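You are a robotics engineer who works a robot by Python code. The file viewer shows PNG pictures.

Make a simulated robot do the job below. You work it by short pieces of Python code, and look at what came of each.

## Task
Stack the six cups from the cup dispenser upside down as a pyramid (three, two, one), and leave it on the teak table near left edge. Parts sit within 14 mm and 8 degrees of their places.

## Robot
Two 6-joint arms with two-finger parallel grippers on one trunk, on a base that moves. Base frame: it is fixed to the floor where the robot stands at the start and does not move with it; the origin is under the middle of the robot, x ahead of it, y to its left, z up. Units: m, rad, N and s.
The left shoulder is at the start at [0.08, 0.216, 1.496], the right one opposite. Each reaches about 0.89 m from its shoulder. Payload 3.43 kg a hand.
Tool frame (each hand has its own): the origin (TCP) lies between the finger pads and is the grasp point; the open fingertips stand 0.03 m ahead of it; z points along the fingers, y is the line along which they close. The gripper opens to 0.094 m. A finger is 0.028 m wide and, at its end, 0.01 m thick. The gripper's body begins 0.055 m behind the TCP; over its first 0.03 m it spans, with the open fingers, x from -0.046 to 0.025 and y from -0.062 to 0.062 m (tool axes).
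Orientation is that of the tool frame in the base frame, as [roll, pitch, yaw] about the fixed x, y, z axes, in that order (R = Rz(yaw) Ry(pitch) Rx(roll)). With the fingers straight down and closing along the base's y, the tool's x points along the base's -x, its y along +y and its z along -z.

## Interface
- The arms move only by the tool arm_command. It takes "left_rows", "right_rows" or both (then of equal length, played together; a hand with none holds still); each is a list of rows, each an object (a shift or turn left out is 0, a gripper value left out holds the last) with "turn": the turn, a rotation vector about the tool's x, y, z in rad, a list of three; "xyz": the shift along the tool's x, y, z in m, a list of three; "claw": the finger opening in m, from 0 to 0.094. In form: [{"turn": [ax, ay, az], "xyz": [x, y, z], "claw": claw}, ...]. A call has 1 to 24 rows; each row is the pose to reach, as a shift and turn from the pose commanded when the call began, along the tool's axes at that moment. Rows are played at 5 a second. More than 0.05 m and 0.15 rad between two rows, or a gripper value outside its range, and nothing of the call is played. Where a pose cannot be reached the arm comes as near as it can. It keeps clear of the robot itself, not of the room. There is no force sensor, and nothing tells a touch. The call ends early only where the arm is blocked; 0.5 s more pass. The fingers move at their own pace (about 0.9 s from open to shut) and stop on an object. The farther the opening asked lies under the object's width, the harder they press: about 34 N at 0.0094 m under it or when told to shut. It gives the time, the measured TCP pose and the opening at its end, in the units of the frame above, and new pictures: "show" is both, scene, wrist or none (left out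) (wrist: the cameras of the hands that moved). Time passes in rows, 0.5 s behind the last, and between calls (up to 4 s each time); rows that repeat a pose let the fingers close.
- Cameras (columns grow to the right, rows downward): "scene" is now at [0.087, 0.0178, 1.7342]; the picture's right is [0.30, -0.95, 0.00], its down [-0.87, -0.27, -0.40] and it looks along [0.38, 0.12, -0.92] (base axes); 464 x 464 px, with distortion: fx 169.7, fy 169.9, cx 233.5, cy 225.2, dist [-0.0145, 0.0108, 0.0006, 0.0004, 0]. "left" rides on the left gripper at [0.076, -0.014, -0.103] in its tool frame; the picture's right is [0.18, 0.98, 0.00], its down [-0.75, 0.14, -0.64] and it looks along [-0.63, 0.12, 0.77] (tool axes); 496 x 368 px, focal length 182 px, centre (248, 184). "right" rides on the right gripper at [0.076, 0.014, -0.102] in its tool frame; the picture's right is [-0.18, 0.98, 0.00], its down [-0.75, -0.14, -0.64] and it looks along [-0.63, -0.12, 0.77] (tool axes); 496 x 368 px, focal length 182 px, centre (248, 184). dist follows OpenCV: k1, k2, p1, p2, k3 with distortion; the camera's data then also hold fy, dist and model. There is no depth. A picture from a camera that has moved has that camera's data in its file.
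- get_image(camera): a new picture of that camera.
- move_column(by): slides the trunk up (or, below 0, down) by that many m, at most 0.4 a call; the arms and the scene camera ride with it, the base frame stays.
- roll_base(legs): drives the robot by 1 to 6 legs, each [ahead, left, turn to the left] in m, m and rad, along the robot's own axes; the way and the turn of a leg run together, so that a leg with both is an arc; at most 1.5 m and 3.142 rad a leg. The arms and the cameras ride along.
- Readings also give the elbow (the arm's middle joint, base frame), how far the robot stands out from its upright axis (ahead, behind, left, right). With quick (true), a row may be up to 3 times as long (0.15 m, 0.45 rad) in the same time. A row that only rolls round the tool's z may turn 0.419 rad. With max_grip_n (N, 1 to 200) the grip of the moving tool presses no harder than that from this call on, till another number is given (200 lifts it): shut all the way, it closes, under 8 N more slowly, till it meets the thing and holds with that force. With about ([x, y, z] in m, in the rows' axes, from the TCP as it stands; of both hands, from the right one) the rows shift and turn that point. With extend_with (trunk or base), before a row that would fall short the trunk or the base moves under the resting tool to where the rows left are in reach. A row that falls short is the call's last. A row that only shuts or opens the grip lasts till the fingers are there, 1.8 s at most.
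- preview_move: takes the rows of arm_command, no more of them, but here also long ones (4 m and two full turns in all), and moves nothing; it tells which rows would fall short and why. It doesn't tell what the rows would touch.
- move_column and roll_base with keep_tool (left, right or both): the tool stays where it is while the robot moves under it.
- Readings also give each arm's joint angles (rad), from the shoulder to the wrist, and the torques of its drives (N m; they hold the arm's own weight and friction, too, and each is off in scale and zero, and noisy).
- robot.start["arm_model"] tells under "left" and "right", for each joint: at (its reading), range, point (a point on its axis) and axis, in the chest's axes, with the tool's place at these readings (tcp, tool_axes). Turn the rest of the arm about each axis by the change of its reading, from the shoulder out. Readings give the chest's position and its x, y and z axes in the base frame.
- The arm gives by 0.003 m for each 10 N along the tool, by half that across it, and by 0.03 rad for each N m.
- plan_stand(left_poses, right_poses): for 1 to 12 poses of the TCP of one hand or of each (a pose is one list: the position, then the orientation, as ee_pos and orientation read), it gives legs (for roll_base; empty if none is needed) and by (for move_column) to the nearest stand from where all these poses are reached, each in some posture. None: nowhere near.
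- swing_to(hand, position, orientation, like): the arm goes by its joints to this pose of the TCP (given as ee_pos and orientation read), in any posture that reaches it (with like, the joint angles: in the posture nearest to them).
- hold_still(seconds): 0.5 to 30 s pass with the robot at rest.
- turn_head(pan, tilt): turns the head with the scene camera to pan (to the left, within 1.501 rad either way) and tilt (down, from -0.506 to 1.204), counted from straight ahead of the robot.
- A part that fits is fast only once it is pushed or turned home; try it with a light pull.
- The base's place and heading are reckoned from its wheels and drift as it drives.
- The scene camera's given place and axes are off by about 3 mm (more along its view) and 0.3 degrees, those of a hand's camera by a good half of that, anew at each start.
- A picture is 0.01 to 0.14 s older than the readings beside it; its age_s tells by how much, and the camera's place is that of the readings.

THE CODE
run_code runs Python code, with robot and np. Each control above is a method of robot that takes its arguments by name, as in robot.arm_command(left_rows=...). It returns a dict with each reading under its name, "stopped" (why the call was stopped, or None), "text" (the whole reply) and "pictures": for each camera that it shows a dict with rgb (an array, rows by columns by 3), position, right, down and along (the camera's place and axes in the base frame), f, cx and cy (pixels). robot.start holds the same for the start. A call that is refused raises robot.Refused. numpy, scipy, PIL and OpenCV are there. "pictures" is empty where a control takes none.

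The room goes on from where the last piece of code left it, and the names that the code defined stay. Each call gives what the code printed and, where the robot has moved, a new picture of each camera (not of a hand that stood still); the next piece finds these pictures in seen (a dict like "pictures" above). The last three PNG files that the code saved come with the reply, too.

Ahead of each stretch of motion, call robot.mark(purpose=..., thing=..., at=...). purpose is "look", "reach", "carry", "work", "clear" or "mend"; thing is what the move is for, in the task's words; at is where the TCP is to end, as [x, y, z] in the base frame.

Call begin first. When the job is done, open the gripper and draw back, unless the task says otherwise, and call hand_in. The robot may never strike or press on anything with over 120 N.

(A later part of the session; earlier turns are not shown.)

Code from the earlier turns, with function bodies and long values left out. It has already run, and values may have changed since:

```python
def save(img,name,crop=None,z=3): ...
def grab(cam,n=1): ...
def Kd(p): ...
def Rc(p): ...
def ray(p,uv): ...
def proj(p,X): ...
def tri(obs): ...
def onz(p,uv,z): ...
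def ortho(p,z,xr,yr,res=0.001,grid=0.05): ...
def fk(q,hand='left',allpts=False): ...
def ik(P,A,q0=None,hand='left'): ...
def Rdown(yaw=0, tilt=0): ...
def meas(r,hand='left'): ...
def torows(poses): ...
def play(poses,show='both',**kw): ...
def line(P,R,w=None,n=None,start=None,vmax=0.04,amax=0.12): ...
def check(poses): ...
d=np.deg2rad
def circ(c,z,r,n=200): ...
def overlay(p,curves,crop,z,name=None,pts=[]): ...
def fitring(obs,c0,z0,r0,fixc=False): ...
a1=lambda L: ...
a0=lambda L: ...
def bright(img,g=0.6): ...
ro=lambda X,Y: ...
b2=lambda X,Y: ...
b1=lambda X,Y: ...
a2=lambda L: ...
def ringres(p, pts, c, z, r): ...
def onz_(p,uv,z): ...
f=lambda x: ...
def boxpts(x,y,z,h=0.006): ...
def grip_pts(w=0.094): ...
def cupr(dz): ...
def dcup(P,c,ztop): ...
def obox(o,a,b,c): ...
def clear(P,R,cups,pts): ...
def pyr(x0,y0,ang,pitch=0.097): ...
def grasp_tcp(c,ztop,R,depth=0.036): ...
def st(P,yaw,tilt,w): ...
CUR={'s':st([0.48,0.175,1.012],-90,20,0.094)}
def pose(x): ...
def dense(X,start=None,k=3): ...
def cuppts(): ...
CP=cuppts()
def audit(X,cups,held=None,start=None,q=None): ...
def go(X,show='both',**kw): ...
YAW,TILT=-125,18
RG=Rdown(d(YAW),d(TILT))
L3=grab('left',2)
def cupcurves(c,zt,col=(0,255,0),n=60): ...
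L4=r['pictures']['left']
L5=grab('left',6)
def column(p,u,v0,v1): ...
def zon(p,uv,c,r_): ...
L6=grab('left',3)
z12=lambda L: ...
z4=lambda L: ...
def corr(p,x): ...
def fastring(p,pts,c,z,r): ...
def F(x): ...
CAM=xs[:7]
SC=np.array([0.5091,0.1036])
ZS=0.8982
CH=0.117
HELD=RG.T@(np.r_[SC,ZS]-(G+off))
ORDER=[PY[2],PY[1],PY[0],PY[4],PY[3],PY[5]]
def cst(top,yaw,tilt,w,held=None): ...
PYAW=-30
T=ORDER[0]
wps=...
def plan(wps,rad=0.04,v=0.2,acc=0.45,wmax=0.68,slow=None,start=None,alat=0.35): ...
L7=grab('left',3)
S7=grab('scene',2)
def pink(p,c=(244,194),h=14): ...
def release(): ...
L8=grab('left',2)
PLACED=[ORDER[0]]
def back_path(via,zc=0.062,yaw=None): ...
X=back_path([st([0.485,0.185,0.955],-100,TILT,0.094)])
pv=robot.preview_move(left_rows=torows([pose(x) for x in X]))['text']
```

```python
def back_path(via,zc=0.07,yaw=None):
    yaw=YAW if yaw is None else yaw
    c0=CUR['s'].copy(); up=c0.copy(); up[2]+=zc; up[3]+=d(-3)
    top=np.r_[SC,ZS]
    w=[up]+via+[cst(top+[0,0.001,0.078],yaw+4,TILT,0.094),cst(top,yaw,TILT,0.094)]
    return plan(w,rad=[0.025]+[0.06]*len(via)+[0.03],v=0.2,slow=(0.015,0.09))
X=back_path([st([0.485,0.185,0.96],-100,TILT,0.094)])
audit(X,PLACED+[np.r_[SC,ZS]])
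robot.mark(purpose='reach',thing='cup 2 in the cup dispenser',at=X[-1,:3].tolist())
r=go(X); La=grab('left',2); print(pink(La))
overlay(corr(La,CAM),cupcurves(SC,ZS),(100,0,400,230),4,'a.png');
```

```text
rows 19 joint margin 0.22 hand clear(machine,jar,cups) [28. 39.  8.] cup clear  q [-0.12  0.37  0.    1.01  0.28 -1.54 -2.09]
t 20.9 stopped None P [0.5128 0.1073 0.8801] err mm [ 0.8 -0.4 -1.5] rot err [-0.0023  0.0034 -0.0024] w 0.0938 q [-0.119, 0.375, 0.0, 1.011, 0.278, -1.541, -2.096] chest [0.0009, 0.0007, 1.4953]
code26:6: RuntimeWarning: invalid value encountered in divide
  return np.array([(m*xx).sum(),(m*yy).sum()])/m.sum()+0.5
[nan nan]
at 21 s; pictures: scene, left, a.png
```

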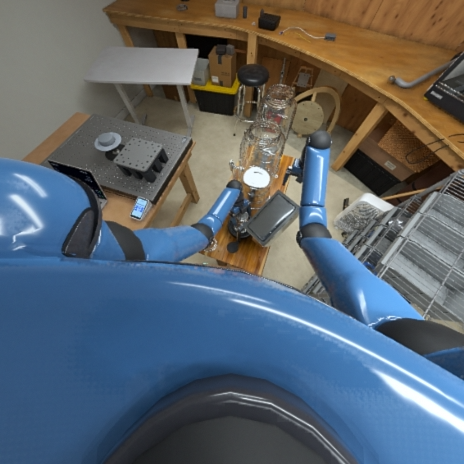

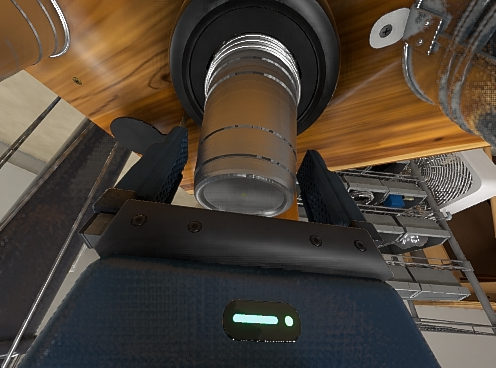

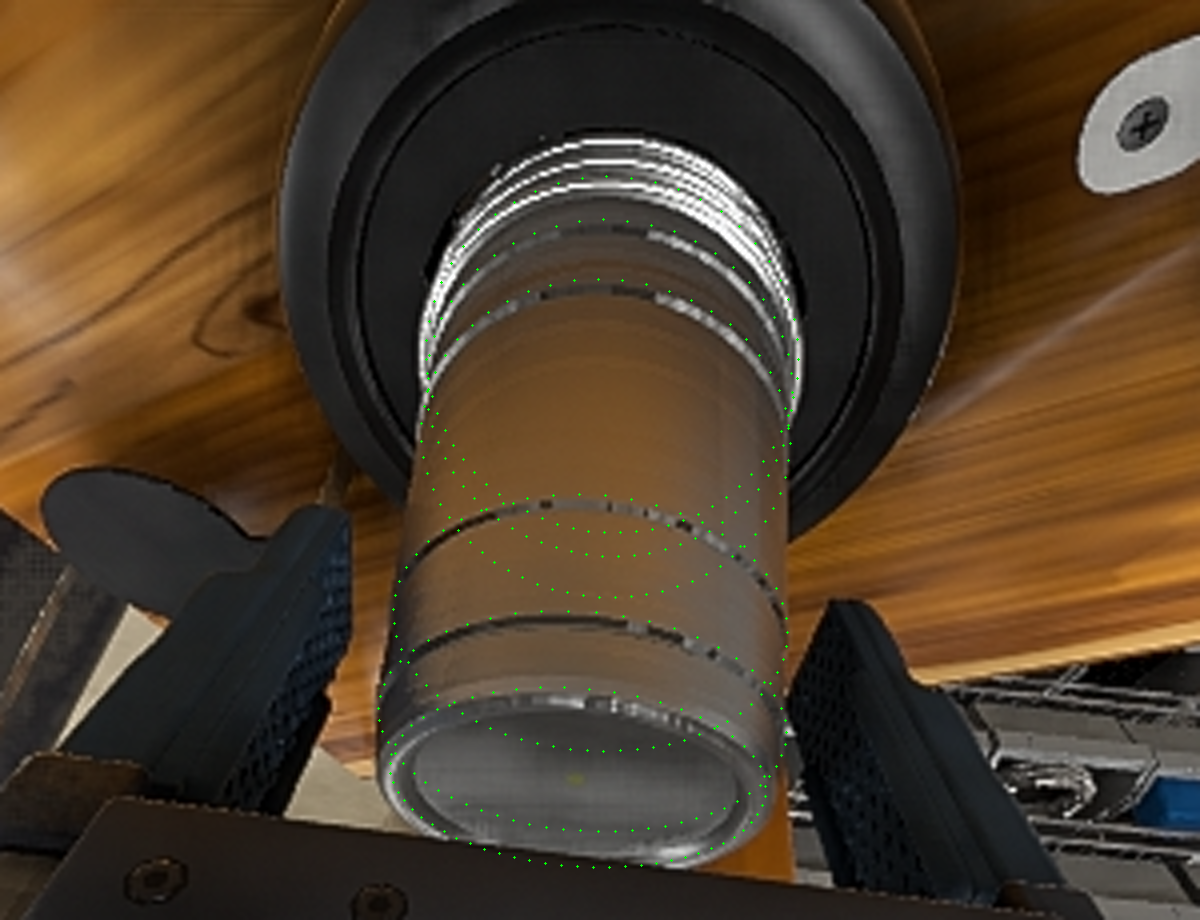

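```python
def dot(p,c=(244,194),h=9):
    im=p['rgb'][c[1]-h:c[1]+h,c[0]-h:c[0]+h].astype(float)
    ch=im-im.mean(2,keepdims=True); ch=ch-np.median(ch.reshape(-1,3),0); m=np.linalg.norm(ch,axis=2)
    m=np.clip(m-0.5*m.max(),0,None); yy,xx=np.mgrid[c[1]-h:c[1]+h,c[0]-h:c[0]+h]
    return (np.array([(m*xx).sum(),(m*yy).sum()])/m.sum()+0.5).round(2)
def close_lift(name,dz=0.137):
    x=CUR['s'].copy(); x[5]=0.0
    r=go(np.array([x]),show='none',max_grip_n=3)
    if r['left_width']>0.0785:
        print('still closing'); r=go(np.array([x]),show='none')
    y=x.copy(); y[2]+=dz
    robot.mark(purpose='carry',thing=name,at=y[:3].tolist())
    X=plan([y],v=0.16,acc=0.3)
    r=go(X); p=grab('left',2); print('dot',dot(p),'w',r['left_width'])
    print(list(zip(range(30,60),column(p,253,30,60).astype(int).tolist())))
    save(p['rgb'],'a.png',(150,0,350,230),5)
    return p
print(dot(La),dot(L7))
Lb=close_lift('cup 2')
```

```text
[244.02 194.91] [243.85 193.92]
t 24.1 stopped None P [0.5126 0.1068 0.8803] err mm [ 0.6 -0.9 -1.3] rot err [-0.0023  0.0034 -0.0014] w 0.0772 q [-0.119, 0.375, 0.0, 1.009, 0.278, -1.541, -2.093] chest [0.0008, 0.0008, 1.4953]
t 26.6 stopped None P [0.5121 0.1088 1.0201] err mm [0.1 1.1 1.5] rot err [0.0005 0.0004 0.0019] w 0.0656 q [-0.119, 0.339, 0.0, 1.499, 0.302, -1.972, -1.962] chest [0.0008, 0.0008, 1.4953]
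dot [249.02 198.54] w 0.0656
[(30, 63), (31, 67), (32, 67), (33, 69), (34, 69), (35, 78), (36, 81), (37, 71), (38, 65), (39, 66), (40, 73), (41, 73), (42, 73), (43, 75), (44, 74), (45, 70), (46, 75), (47, 81), (48, 83), (49, 80), (50, 81), (51, 82), (52, 81), (53, 92), (54, 105), (55, 111), (56, 151), (57, 154), (58, 249), (59, 251)]
at 27 s; pictures: scene, left, a.png
```

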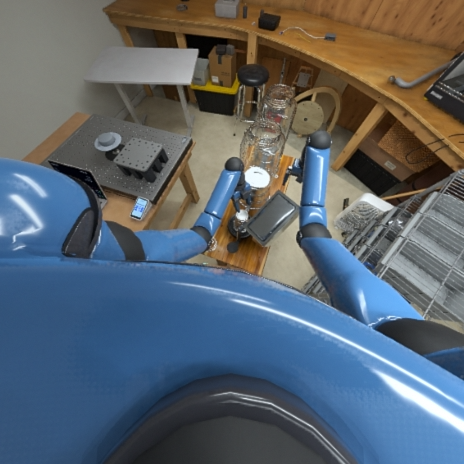

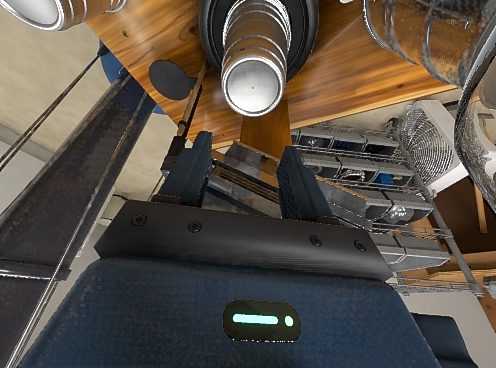

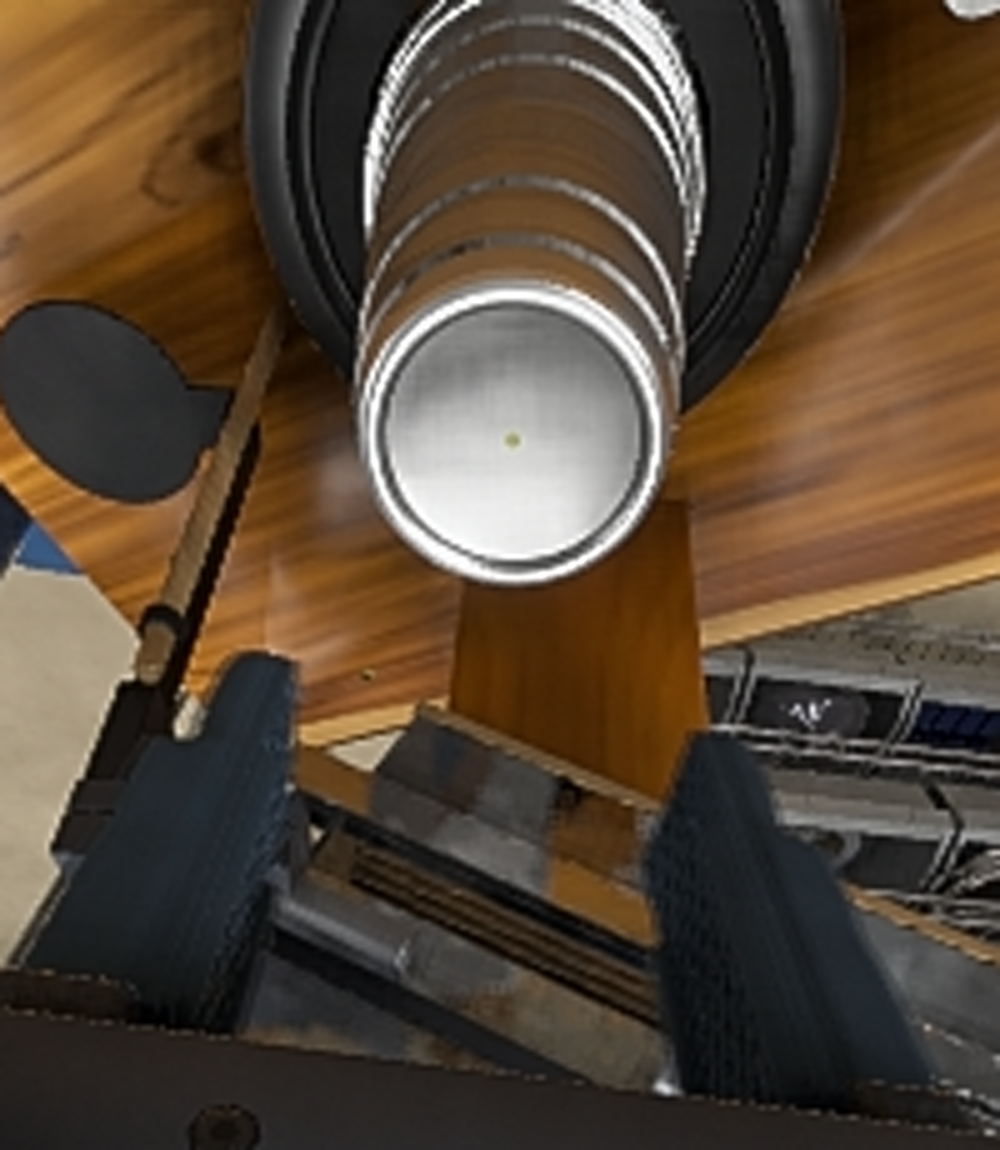

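```python
print('dot seen',dot(Lb,(252,88)),'expected',proj(corr(Lb,CAM),np.r_[SC,0.8936]))
Gs=cst(np.r_[SC,ZS],YAW,TILT,0.094)
x=CUR['s'].copy(); x[5]=0.094
X=plan([Gs],start=x,v=0.12,acc=0.16)
print(X[:,2].round(3))
robot.mark(purpose='mend',thing='cup 2 (grip slid off)',at=Gs[:3].tolist())
r=go(X,show='wrist',max_grip_n=6.5); print(dot(r['pictures']['left']))
def close(n):
    x=CUR['s'].copy(); x[5]=0.0
    r=go(np.array([x]),show='none',max_grip_n=n)
    return r
r=close(6.5)
```

```text
dot seen [252.55  88.07] expected [[253.33064745  85.31433464]]
[1.016 1.007 0.993 0.973 0.95  0.927 0.907 0.893 0.885 0.882]
t 30.1 stopped None P [0.513  0.1071 0.8822] err mm [ 1.  -0.6  0.6] rot err [-0.0009  0.0036 -0.0007] w 0.0939 q [-0.119, 0.375, 0.0, 1.009, 0.278, -1.539, -2.091] chest [0.0008, 0.0008, 1.4953]
[243.05 202.18]
t 32.5 stopped None P [0.5132 0.1067 0.8825] err mm [ 1.2 -1.   0.9] rot err [-0.0009  0.0036  0.0033] w 0.0764 q [-0.119, 0.377, 0.0, 1.007, 0.278, -1.539, -2.091] chest [0.0007, 0.0008, 1.4953]
at 33 s; pictures: scene, left
```

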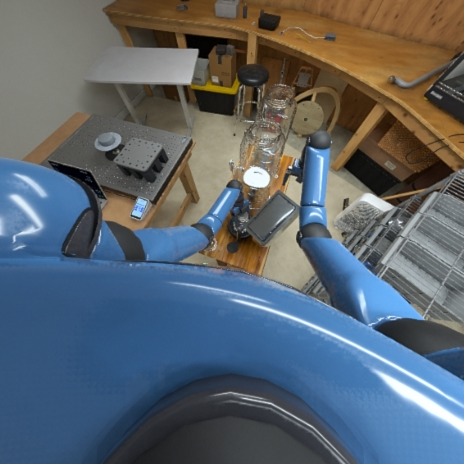

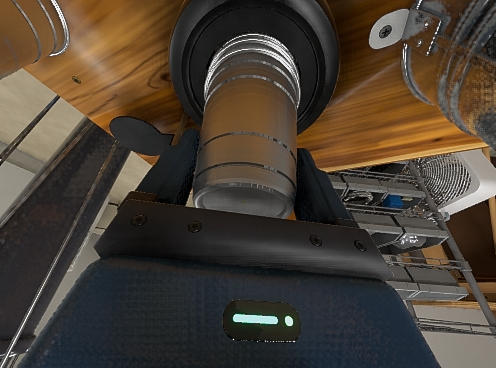

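```python
y=CUR['s'].copy(); y[2]+=0.045
robot.mark(purpose='carry',thing='cup 2',at=y[:3].tolist())
r=go(plan([y],v=0.1,acc=0.25))
Lc=grab('left',3); print(dot(Lc,(244,200)))
print(list(zip(range(8,64),column(Lc,253,8,64).astype(int).tolist())))
save(Lc['rgb'],'a.png',(170,0,330,230),5)
```

```text
t 33.8 stopped None P [0.5117 0.1076 0.927 ] err mm [-0.3 -0.1  0.4] rot err [-0.0001  0.0031  0.0033] w 0.0764 q [-0.119, 0.337, 0.0, 1.211, 0.279, -1.698, -2.046] chest [0.0008, 0.0008, 1.4953]
[243.6  202.18]
[(8, 27), (9, 27), (10, 26), (11, 27), (12, 26), (13, 12), (14, 67), (15, 250), (16, 66), (17, 44), (18, 96), (19, 249), (20, 79), (21, 66), (22, 99), (23, 249), (24, 81), (25, 99), (26, 60), (27, 59), (28, 78), (29, 80), (30, 80), (31, 73), (32, 63), (33, 62), (34, 62), (35, 70), (36, 66), (37, 88), (38, 86), (39, 250), (40, 68), (41, 99), (42, 97), (43, 61), (44, 72), (45, 84), (46, 98), (47, 89), (48, 125), (49, 189), (50, 80), (51, 90), (52, 65), (53, 68), (54, 81), (55, 85), (56, 86), (57, 88), (58, 89), (59, 86), (60, 76), (61, 77), (62, 89), (63, 86)]
at 34 s; pictures: scene, left, a.png
```

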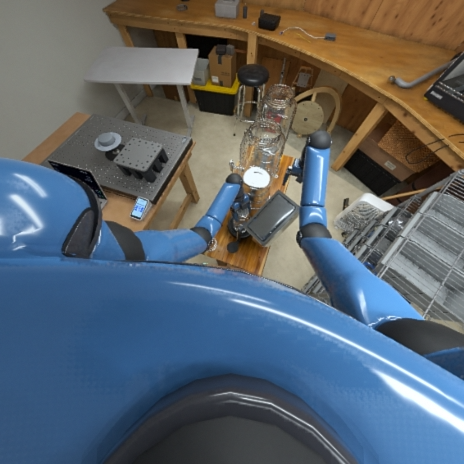

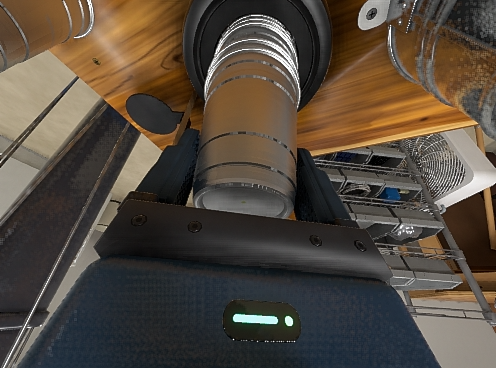

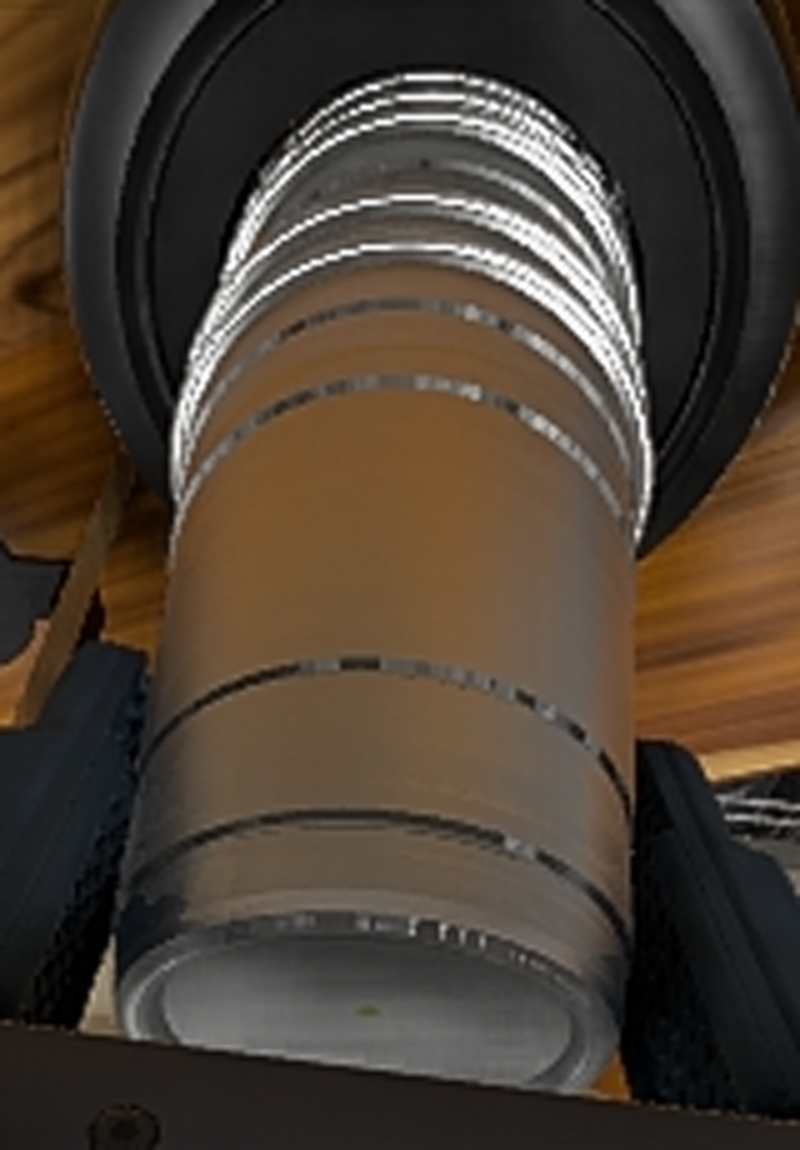

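```python
robot.mark(purpose='mend',thing='second cup stuck in cup 2',at=CUR['s'][:3].tolist())
r=go(np.array([CUR['s'].copy()]),max_grip_n=3)
Ld=grab('left',3); print(dot(Ld,(244,200)))
print(list(zip(range(8,64),column(Ld,253,8,64).astype(int).tolist())))
def inhand(p,r,uv):
    # cup top centre in the tool frame from the dot, taking the cup to stay on its axis
    P,R=meas(r); q=corr(p,CAM); ref=P+R@HELD
    zs=np.linspace(-0.02,0.02,401); U=proj(q,ref+np.c_[0*zs,0*zs,zs-0.0046]); 
    U0=proj(q,ref-[0,0,0.0046])[0]; e=np.abs((U[:,1]-U0[1])-(uv[1]-193.92)); dz=zs[e.argmin()]
    return HELD+R.T@[0,0,dz],dz
H2,dz=inhand(Ld,r,dot(Ld,(244,200))); print(H2,dz)
P,R=meas(r); top=P+R@H2
prof=[(0,.0312),(.0101,.035),(.0316,.0369),(.0839,.0417),(.104,.0429),(.1146,.0465)]
overlay(corr(Ld,CAM),cupcurves(top[:2],top[2]),(150,0,350,230),5,'a.png');
```

```text
t 34.7 stopped None P [0.5123 0.107  0.9263] err mm [ 0.3 -0.7 -0.3] rot err [0.0002 0.0052 0.0026] w 0.0764 q [-0.119, 0.34, 0.0, 1.206, 0.279, -1.698, -2.046] chest [0.0009, 0.0008, 1.4953]
[243.66 202.24]
[(8, 27), (9, 28), (10, 26), (11, 27), (12, 25), (13, 7), (14, 62), (15, 251), (16, 64), (17, 26), (18, 85), (19, 250), (20, 77), (21, 43), (22, 95), (23, 249), (24, 67), (25, 89), (26, 63), (27, 54), (28, 76), (29, 79), (30, 79), (31, 76), (32, 82), (33, 80), (34, 64), (35, 71), (36, 64), (37, 100), (38, 88), (39, 250), (40, 70), (41, 102), (42, 88), (43, 65), (44, 74), (45, 82), (46, 97), (47, 89), (48, 124), (49, 193), (50, 80), (51, 90), (52, 66), (53, 69), (54, 82), (55, 86), (56, 87), (57, 90), (58, 90), (59, 87), (60, 76), (61, 77), (62, 91), (63, 87)]
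[-1.19002072e-02 -6.95773660e-05 -2.03976334e-02] 0.006500000000000002
at 35 s; pictures: scene, a.png
```

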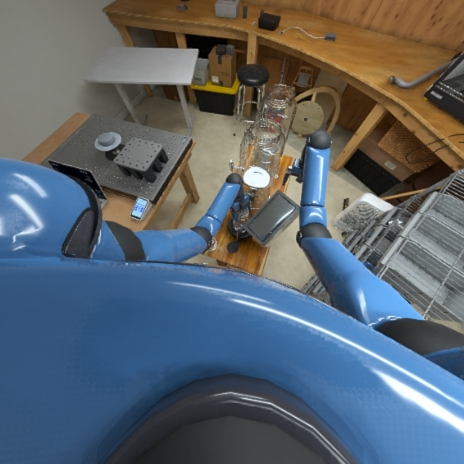

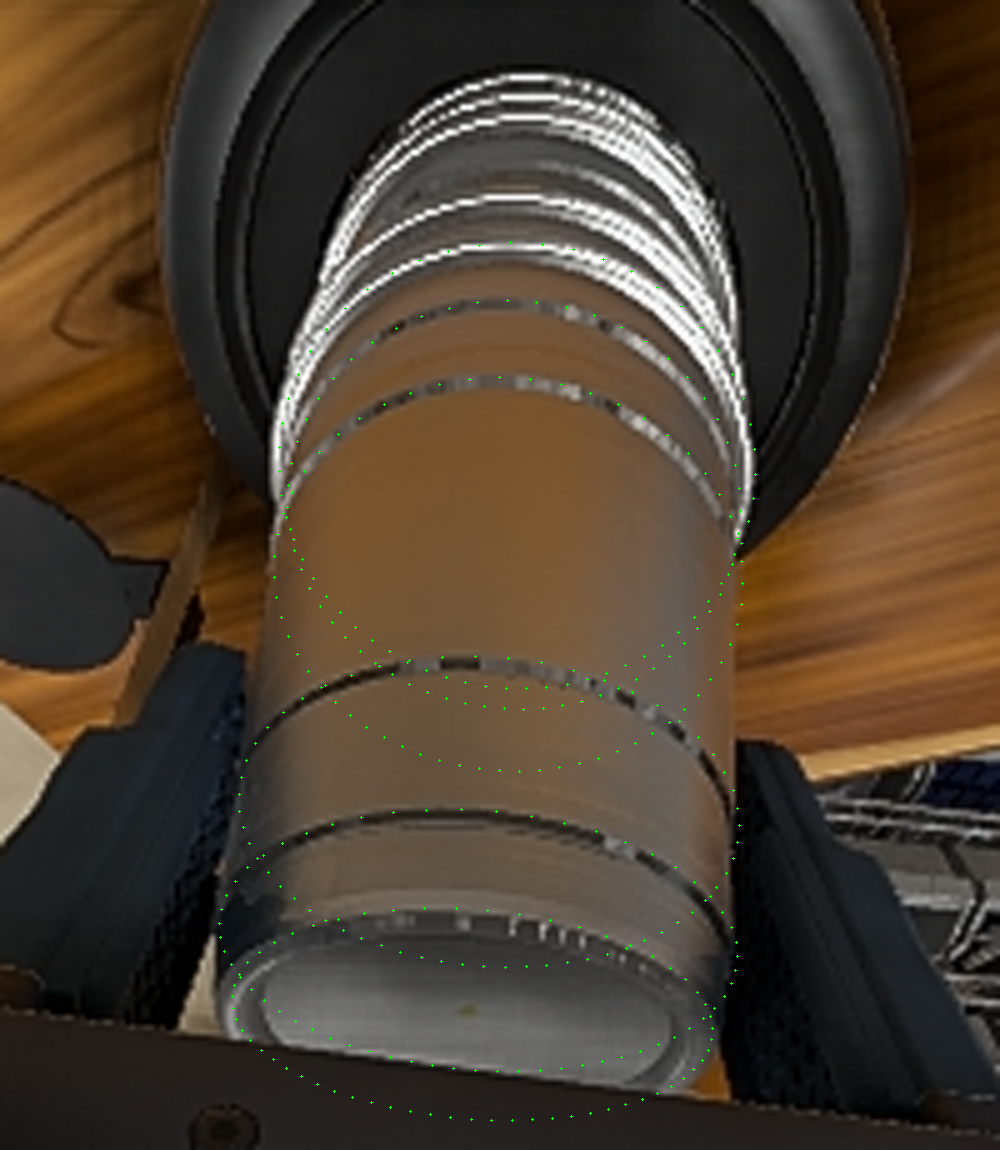

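```python
r=go(np.array([CUR['s'].copy()]),max_grip_n=1.5)
Le=grab('left',3); print(dot(Le,(244,200)))
print(list(zip(range(8,64),column(Le,253,8,64).astype(int).tolist())))
save(Le['rgb'],'a.png',(170,0,330,230),5)
save(Lb['rgb'],'b.png',(200,0,310,70),12)
```

```text
t 35.1 stopped None P [0.5123 0.107  0.9263] err mm [ 0.3 -0.7 -0.3] rot err [0.0002 0.0052 0.0026] w 0.0764 q [-0.119, 0.34, 0.0, 1.206, 0.279, -1.698, -2.046] chest [0.0009, 0.0008, 1.4953]
[243.57 202.14]
[(8, 30), (9, 30), (10, 29), (11, 30), (12, 29), (13, 5), (14, 64), (15, 255), (16, 68), (17, 28), (18, 94), (19, 255), (20, 84), (21, 49), (22, 104), (23, 255), (24, 73), (25, 98), (26, 69), (27, 59), (28, 83), (29, 85), (30, 85), (31, 83), (32, 88), (33, 86), (34, 68), (35, 77), (36, 71), (37, 101), (38, 101), (39, 255), (40, 84), (41, 109), (42, 87), (43, 65), (44, 82), (45, 89), (46, 103), (47, 98), (48, 134), (49, 209), (50, 88), (51, 99), (52, 71), (53, 75), (54, 88), (55, 93), (56, 94), (57, 96), (58, 98), (59, 94), (60, 83), (61, 83), (62, 98), (63, 93)]
at 35 s; pictures: scene, a.png, b.png
```

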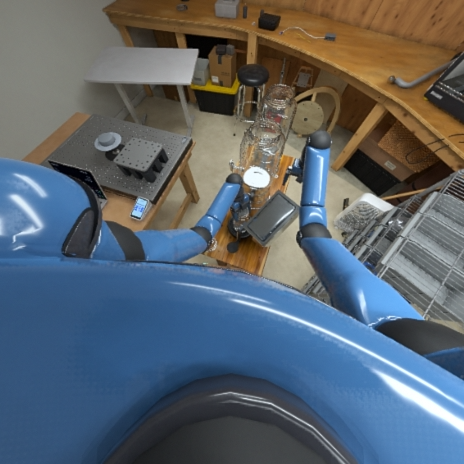

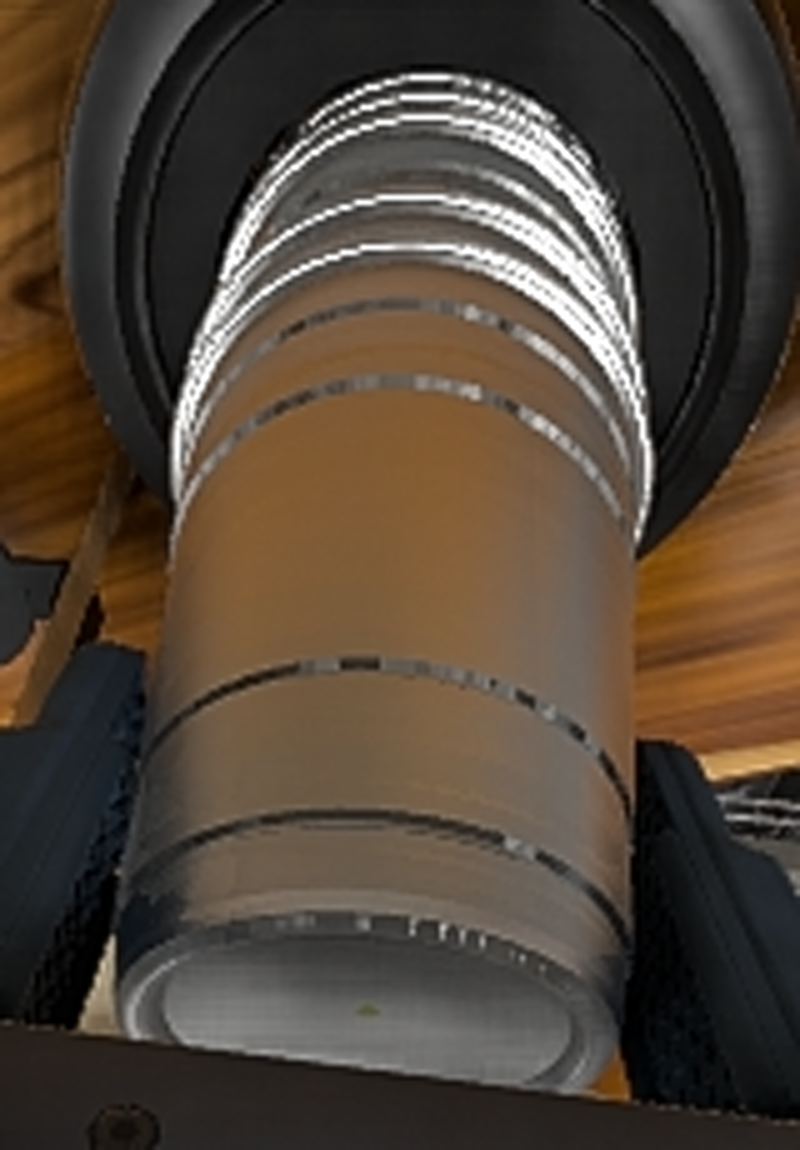

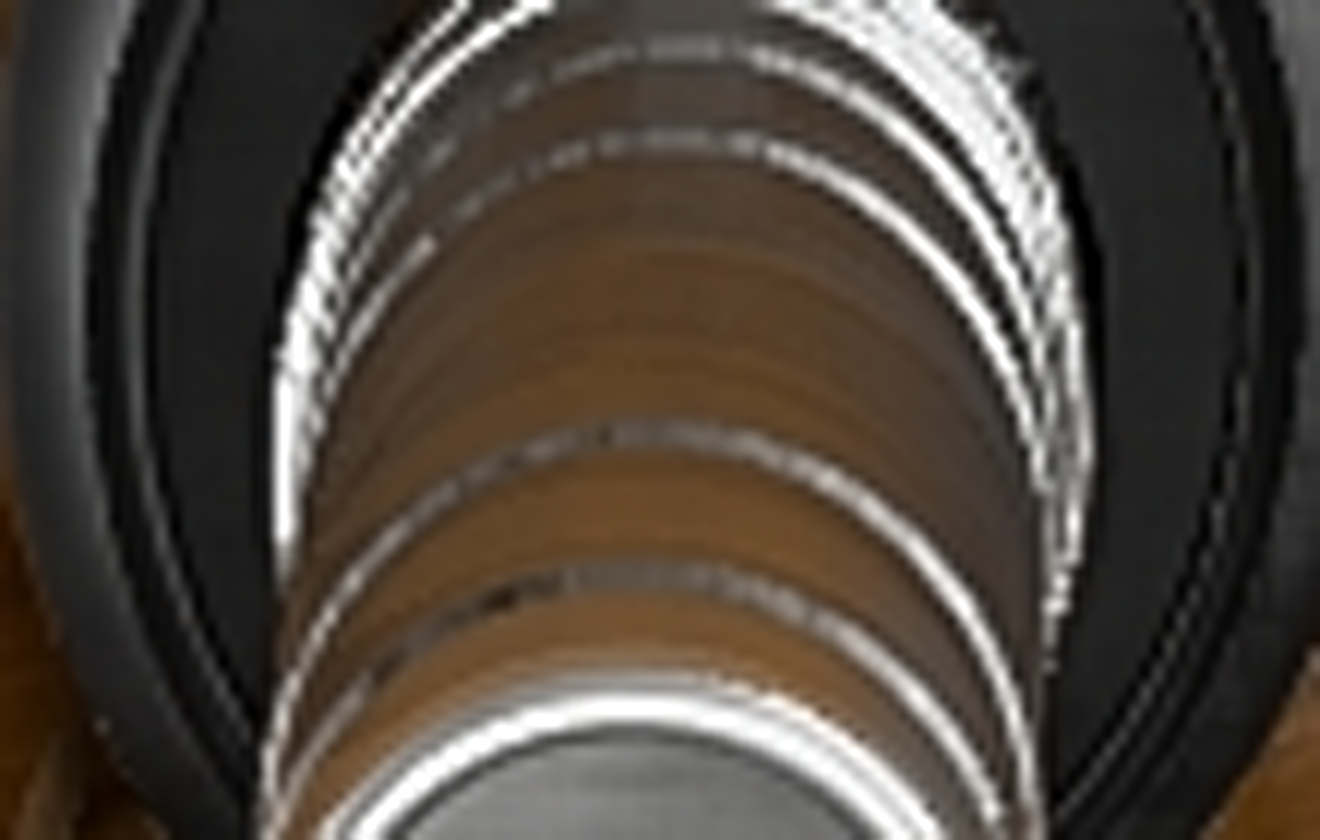

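```python
r=robot.hold_still(seconds=1.5); print(r['text'])
Lf=grab('left',3); print(dot(Lf,(244,200)))
print(list(zip(range(8,64),column(Lf,253,8,64).astype(int).tolist())))
save(Lf['rgb'],'a.png',(195,5,310,115),11)
```

```text
clock: 36.6
left_ee_pos: [0.5123, 0.107, 0.9263]
left_orientation: [-3.137, 0.317, 0.964]
left_width: 0.0765
left_joint angles: [-0.119, 0.34, 0.0, 1.206, 0.279, -1.698, -2.046]
left_joint torques: [0.89, 13.95, -2.41, 4.41, 0.39, -0.08, 0.22]
left_elbow: [0.2337, 0.1973, 1.1699]
right_ee_pos: [0.6291, -0.1066, 1.1242]
right_orientation: [-3.141, 0.0, 3.141]
right_width: 0.0939
right_joint angles: [-0.194, 0.668, 0.0, 1.323, 0.0, -1.991, 0.194]
right_joint torques: [1.38, 19.85, -0.03, 7.47, -0.08, -0.21, 0.04]
right_elbow: [0.3296, -0.1665, 1.2334]
trunk travel left (down, up): [-0.827, 0.013]
robot x, y, heading: [0.0025, -0.0024, -0.002]
stands out: [0.675, 0.332, 0.305, 0.304]
chest position: [0.0009, 0.0008, 1.4953]
chest axes: [[1.0, 0.0, -0.0003], [0.0, 1.0, 0.0], [0.0003, 0.0, 1.0]]
head pan, tilt: [0.304, 1.155]
[243.67 202.19]
[(8, 29), (9, 29), (10, 27), (11, 28), (12, 27), (13, 11), (14, 62), (15, 254), (16, 65), (17, 30), (18, 88), (19, 253), (20, 80), (21, 42), (22, 98), (23, 253), (24, 69), (25, 91), (26, 64), (27, 62), (28, 77), (29, 81), (30, 81), (31, 77), (32, 83), (33, 81), (34, 65), (35, 64), (36, 96), (37, 94), (38, 253), (39, 69), (40, 97), (41, 85), (42, 65), (43, 77), (44, 85), (45, 87), (46, 100), (47, 91), (48, 126), (49, 198), (50, 82), (51, 93), (52, 67), (53, 71), (54, 83), (55, 88), (56, 89), (57, 91), (58, 92), (59, 89), (60, 79), (61, 78), (62, 92), (63, 88)]
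at 37 s; pictures: scene, a.png
```

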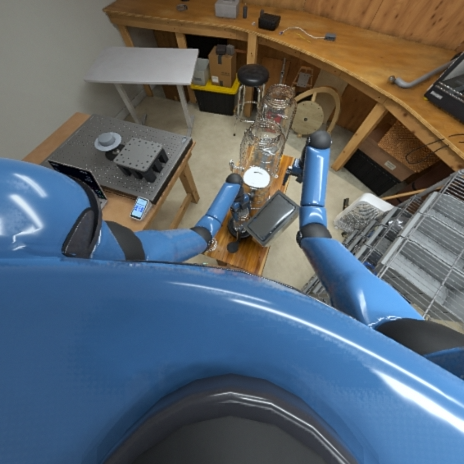

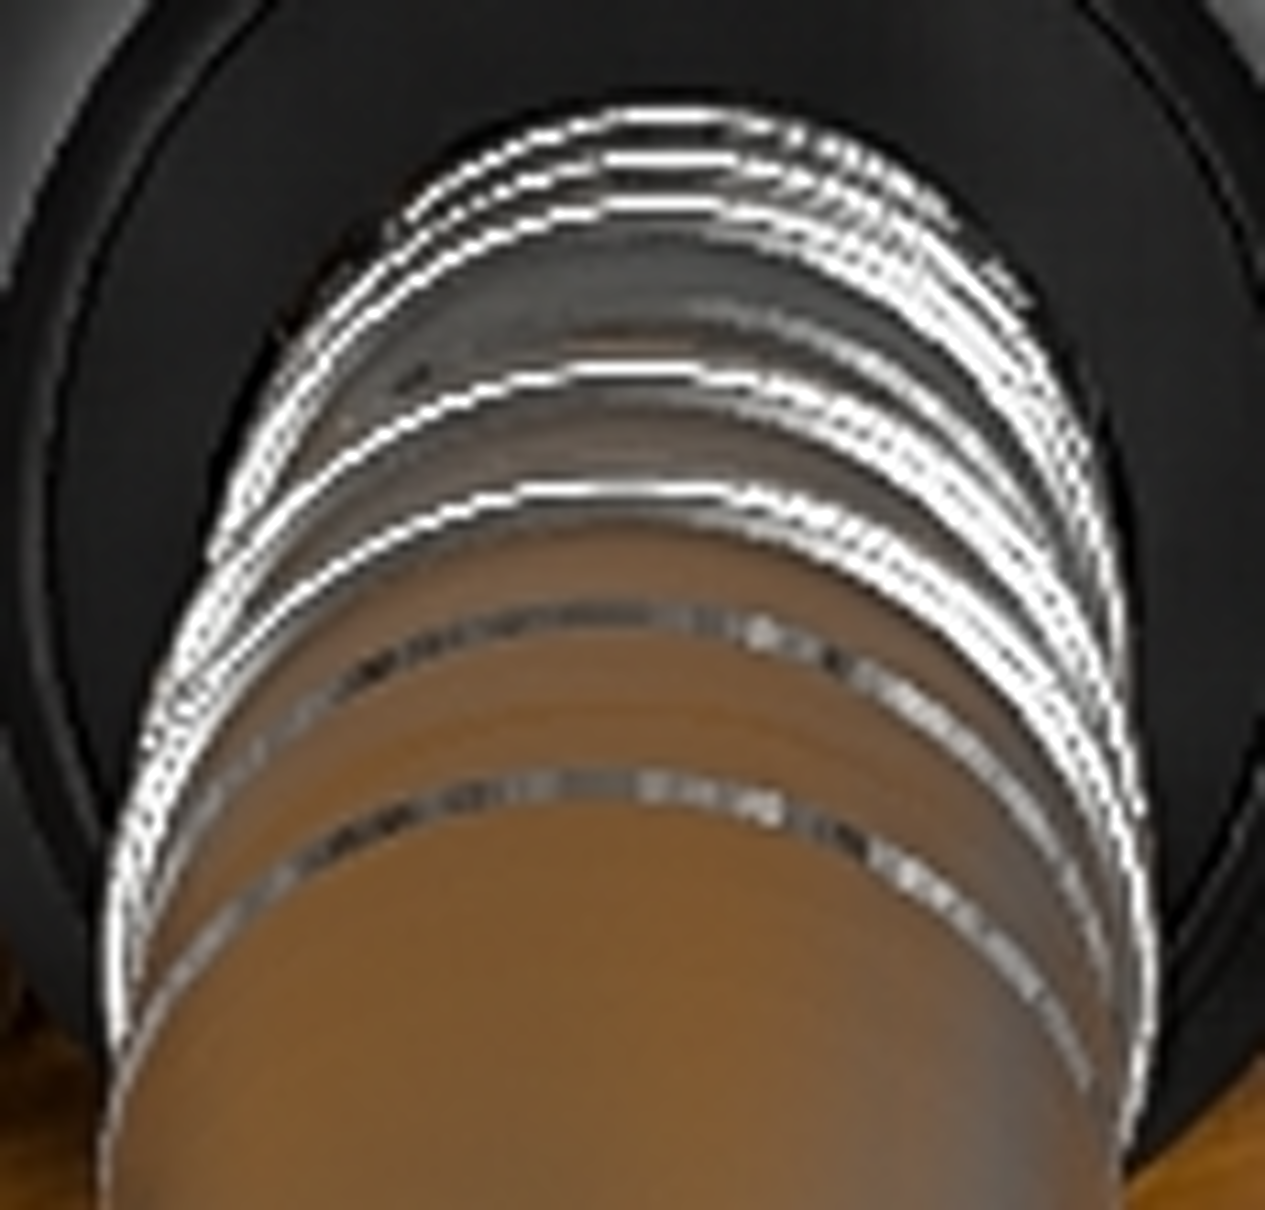

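```python
def rims(p):
    c=column(p,253,6,64); return [(i+6,int(c[i])) for i in range(1,len(c)-1) if c[i]>150 and c[i]>=c[i-1] and c[i]>c[i+1]]
for i in range(3):
    r=robot.hold_still(seconds=1.0); Lf=grab('left',1); rm=rims(Lf); print(r['clock'],r['left_width'],dot(Lf,(244,200)),rm)
    if not any(28<v<44 for v,_ in rm): break
save(Lf['rgb'],'a.png',(170,0,330,230),5)
```

```text
37.7 0.0764 [243.7 202.2] [(15, 255), (19, 253), (23, 252), (49, 198)]
at 38 s; pictures: scene, a.png
```

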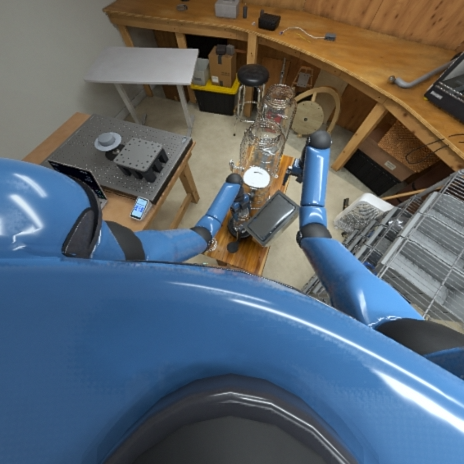

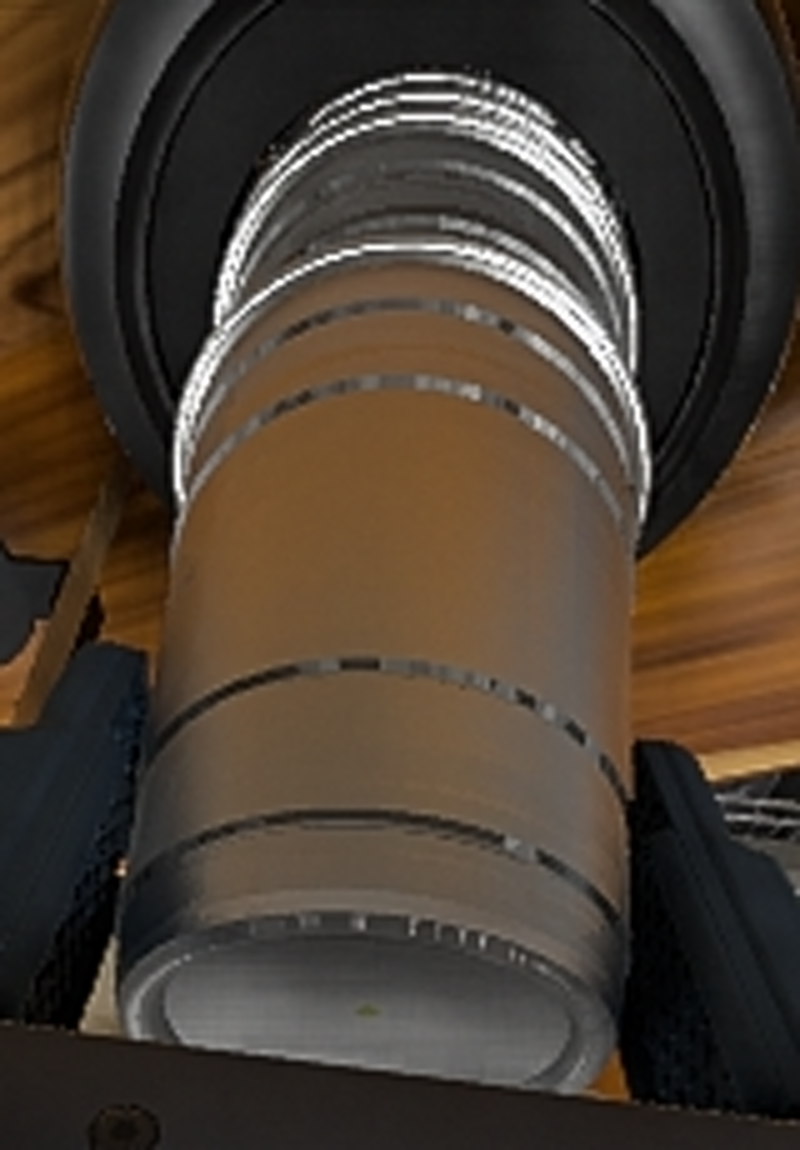

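```python
def carry_path(T,held,via,lift=0.022,zc=0.06,side=np.zeros(3),yaw0=None,pyaw=None):
    yaw0=YAW if yaw0 is None else yaw0; pyaw=PYAW if pyaw is None else pyaw
    w=[cst(np.r_[SC,ZS+CH+lift],yaw0+3,TILT,0,held)]+[cst(p,y,TILT,0,held) for p,y in via]+[cst(T+side+[0,0,zc],pyaw-4,TILT,0,held),cst(T,pyaw,TILT,0,held)]
    return plan(w,rad=[0.022]+[0.06]*len(via)+[0.035],v=0.19,slow=(0.012,0.045))
def audit2(X,held):
    audit(X,PLACED,held)
    Ds=dense(X)
    print('cup vs stack',min(round(dcup(CP+pose(x)[0]+pose(x)[1]@held,SC,ZS)*1000) for x in Ds[8:]),'cup vs placed',[round(min(dcup(CP+pose(x)[0]+pose(x)[1]@held,c_[:2],c_[2]) for c_ in PLACED)*1000) for x in X])
    pv=robot.preview_move(left_rows=torows([pose(x) for x in X]))['text']; print(pv); return 'every row' in pv
T=ORDER[1]
X=carry_path(T,H2,[([0.485,0.21,ZS+CH+0.012],-80)],side=np.array([0.004,0,0]))
ok=audit2(X,H2)
if ok:
    robot.mark(purpose='carry',thing='cup 2 (bottom row, middle)',at=X[-1,:3].tolist())
    r=go(X,max_grip_n=3)
    Lg=grab('left',2); print(dot(Lg,(244,200)),rims(Lg))
    overlay(corr(Lg,CAM),cupcurves(T[:2],T[2])+cupcurves(PLACED[0][:2],PLACED[0][2],(255,0,255)),(60,0,400,230),4,'a.png')
```

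```text
rows 19 joint margin 0.07 hand clear(machine,jar,cups) [28. 39. 23.] cup clear [14. 85.  4.] q [ 0.22 -0.11  0.    1.5   0.23 -1.17 -0.81]
cup vs stack 10 cup vs placed [145, 149, 152, 153, 144, 130, 116, 103, 91, 78, 65, 54, 42, 32, 22, 12, 8, 5, 4]
every row is in reach
t 41.8 stopped None P [0.4302 0.2501 0.8434] err mm [-0.5 -1.7  0.7] rot err [ 0.0054  0.0005 -0.0006] w 0.0764 q [0.218, -0.108, 0.0, 1.503, 0.223, -1.168, -0.806] chest [0.0008, 0.0009, 1.4953]
[243.6  202.17] []
at 42 s; pictures: scene, left, a.png
```

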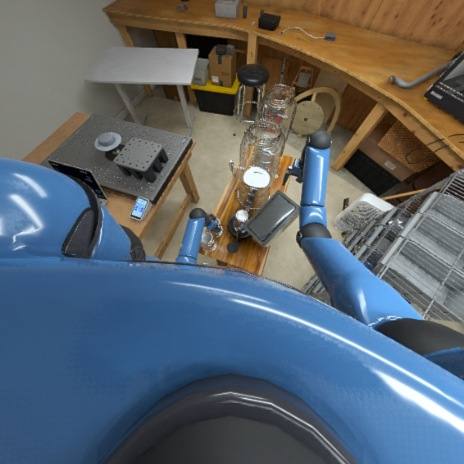

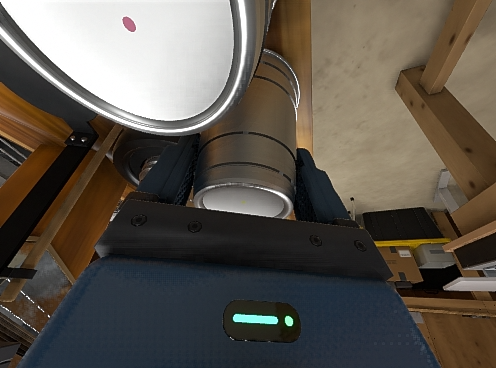

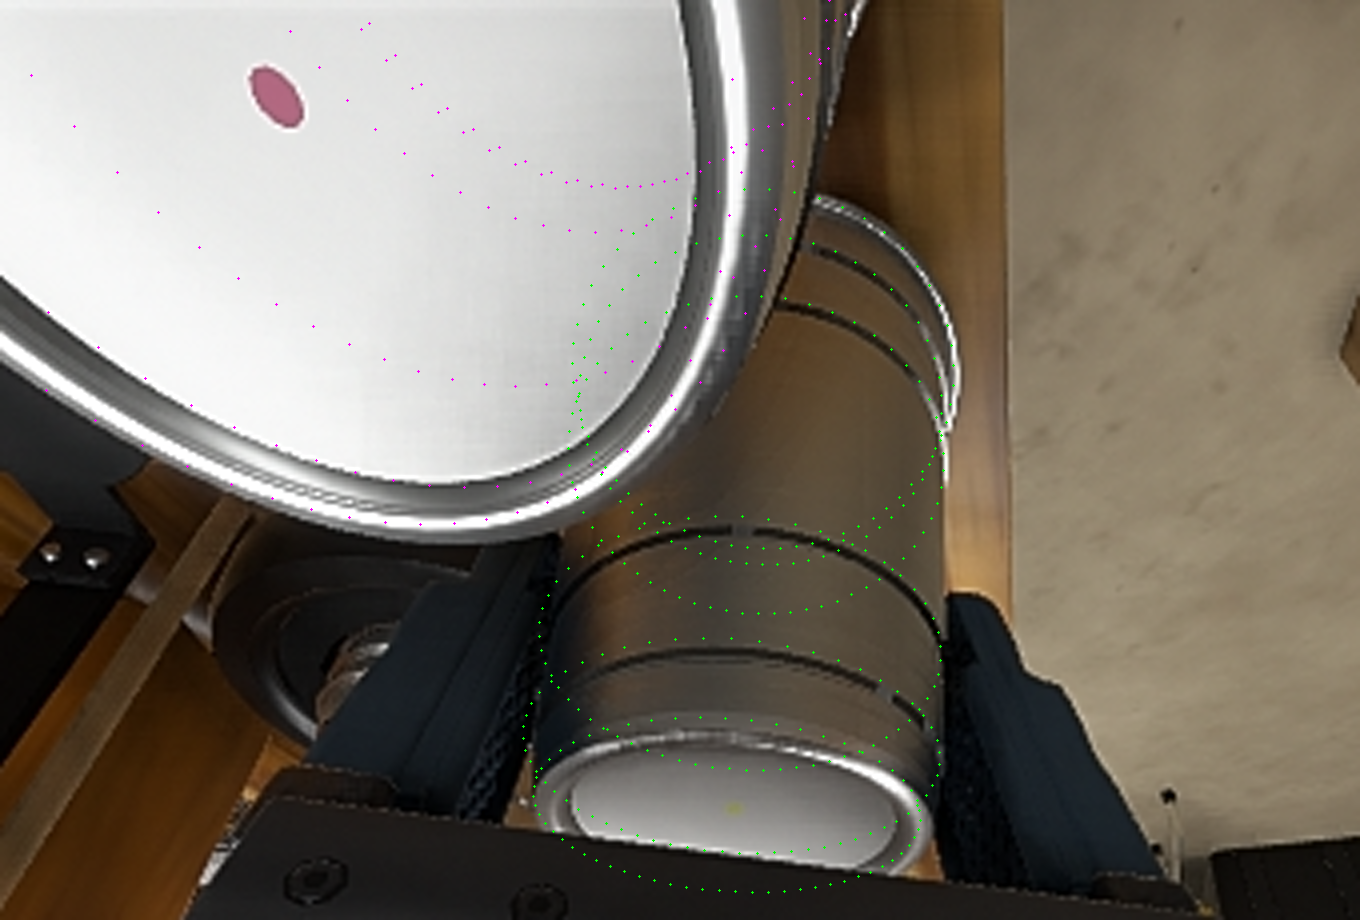

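```python
robot.mark(purpose='clear',thing='cup 2',at=CUR['s'][:3].tolist())
r=release(); Lh=r['pictures']['left']; print('after release',dot(Lh,(244,200)))
PLACED.append(ORDER[1])
def back_path(via,zc=0.075,yaw=None,wend=0.087):
    yaw=YAW if yaw is None else yaw
    c0=CUR['s'].copy(); up=c0.copy(); up[2]+=zc; up[3]+=d(-3)
    top=np.r_[SC,ZS]; hg=Rdown(d(yaw),d(TILT)).T@(RG@HELD) if False else HELD
    w=[up]+via+[cst(top+[0,0.001,0.078],yaw+4,TILT,0.094),cst(top,yaw,TILT,wend)]
    return plan(w,rad=[0.025]+[0.06]*len(via)+[0.03],v=0.2,slow=(0.015,0.09))
X=back_path([st([0.49,0.18,0.96],-100,TILT,0.094)])
audit(X,PLACED+[np.r_[SC,ZS]])
pv=robot.preview_move(left_rows=torows([pose(x) for x in X]))['text']; print(pv)
if 'every row' in pv:
    robot.mark(purpose='reach',thing='cup 3 in the cup dispenser',at=X[-1,:3].tolist())
    r=go(X,max_grip_n=4.5); La=grab('left',2); print(dot(La),rims(La))
    overlay(corr(La,CAM),cupcurves(SC,ZS)+sum([cupcurves(c_[:2],c_[2],(255,0,255)) for c_ in PLACED],[]),(0,0,400,230),3.5,'a.png')
```

```text
t 42.6 stopped None P [0.4311 0.2515 0.8429] err mm [ 0.4 -0.3  0.2] rot err [-0.0014 -0.0013 -0.0002] w 0.0937 q [0.227, -0.108, 0.0, 1.499, 0.234, -1.168, -0.82] chest [0.0007, 0.0008, 1.4953]
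after release [241.88 200.13]
rows 19 joint margin 0.22 hand clear(machine,jar,cups) [28. 39.  5.] cup clear  q [-0.12  0.37  0.    1.01  0.28 -1.54 -2.09]
every row is in reach
t 46.9 stopped None P [0.5125 0.1068 0.882 ] err mm [ 0.5 -0.9  0.4] rot err [0.0002 0.0052 0.0006] w 0.0869 q [-0.119, 0.375, 0.0, 1.007, 0.278, -1.539, -2.093] chest [0.0009, 0.0007, 1.4953]
[243.82 193.9 ] [(33, 199), (38, 254), (43, 246)]
at 47 s; pictures: scene, left, a.png
```

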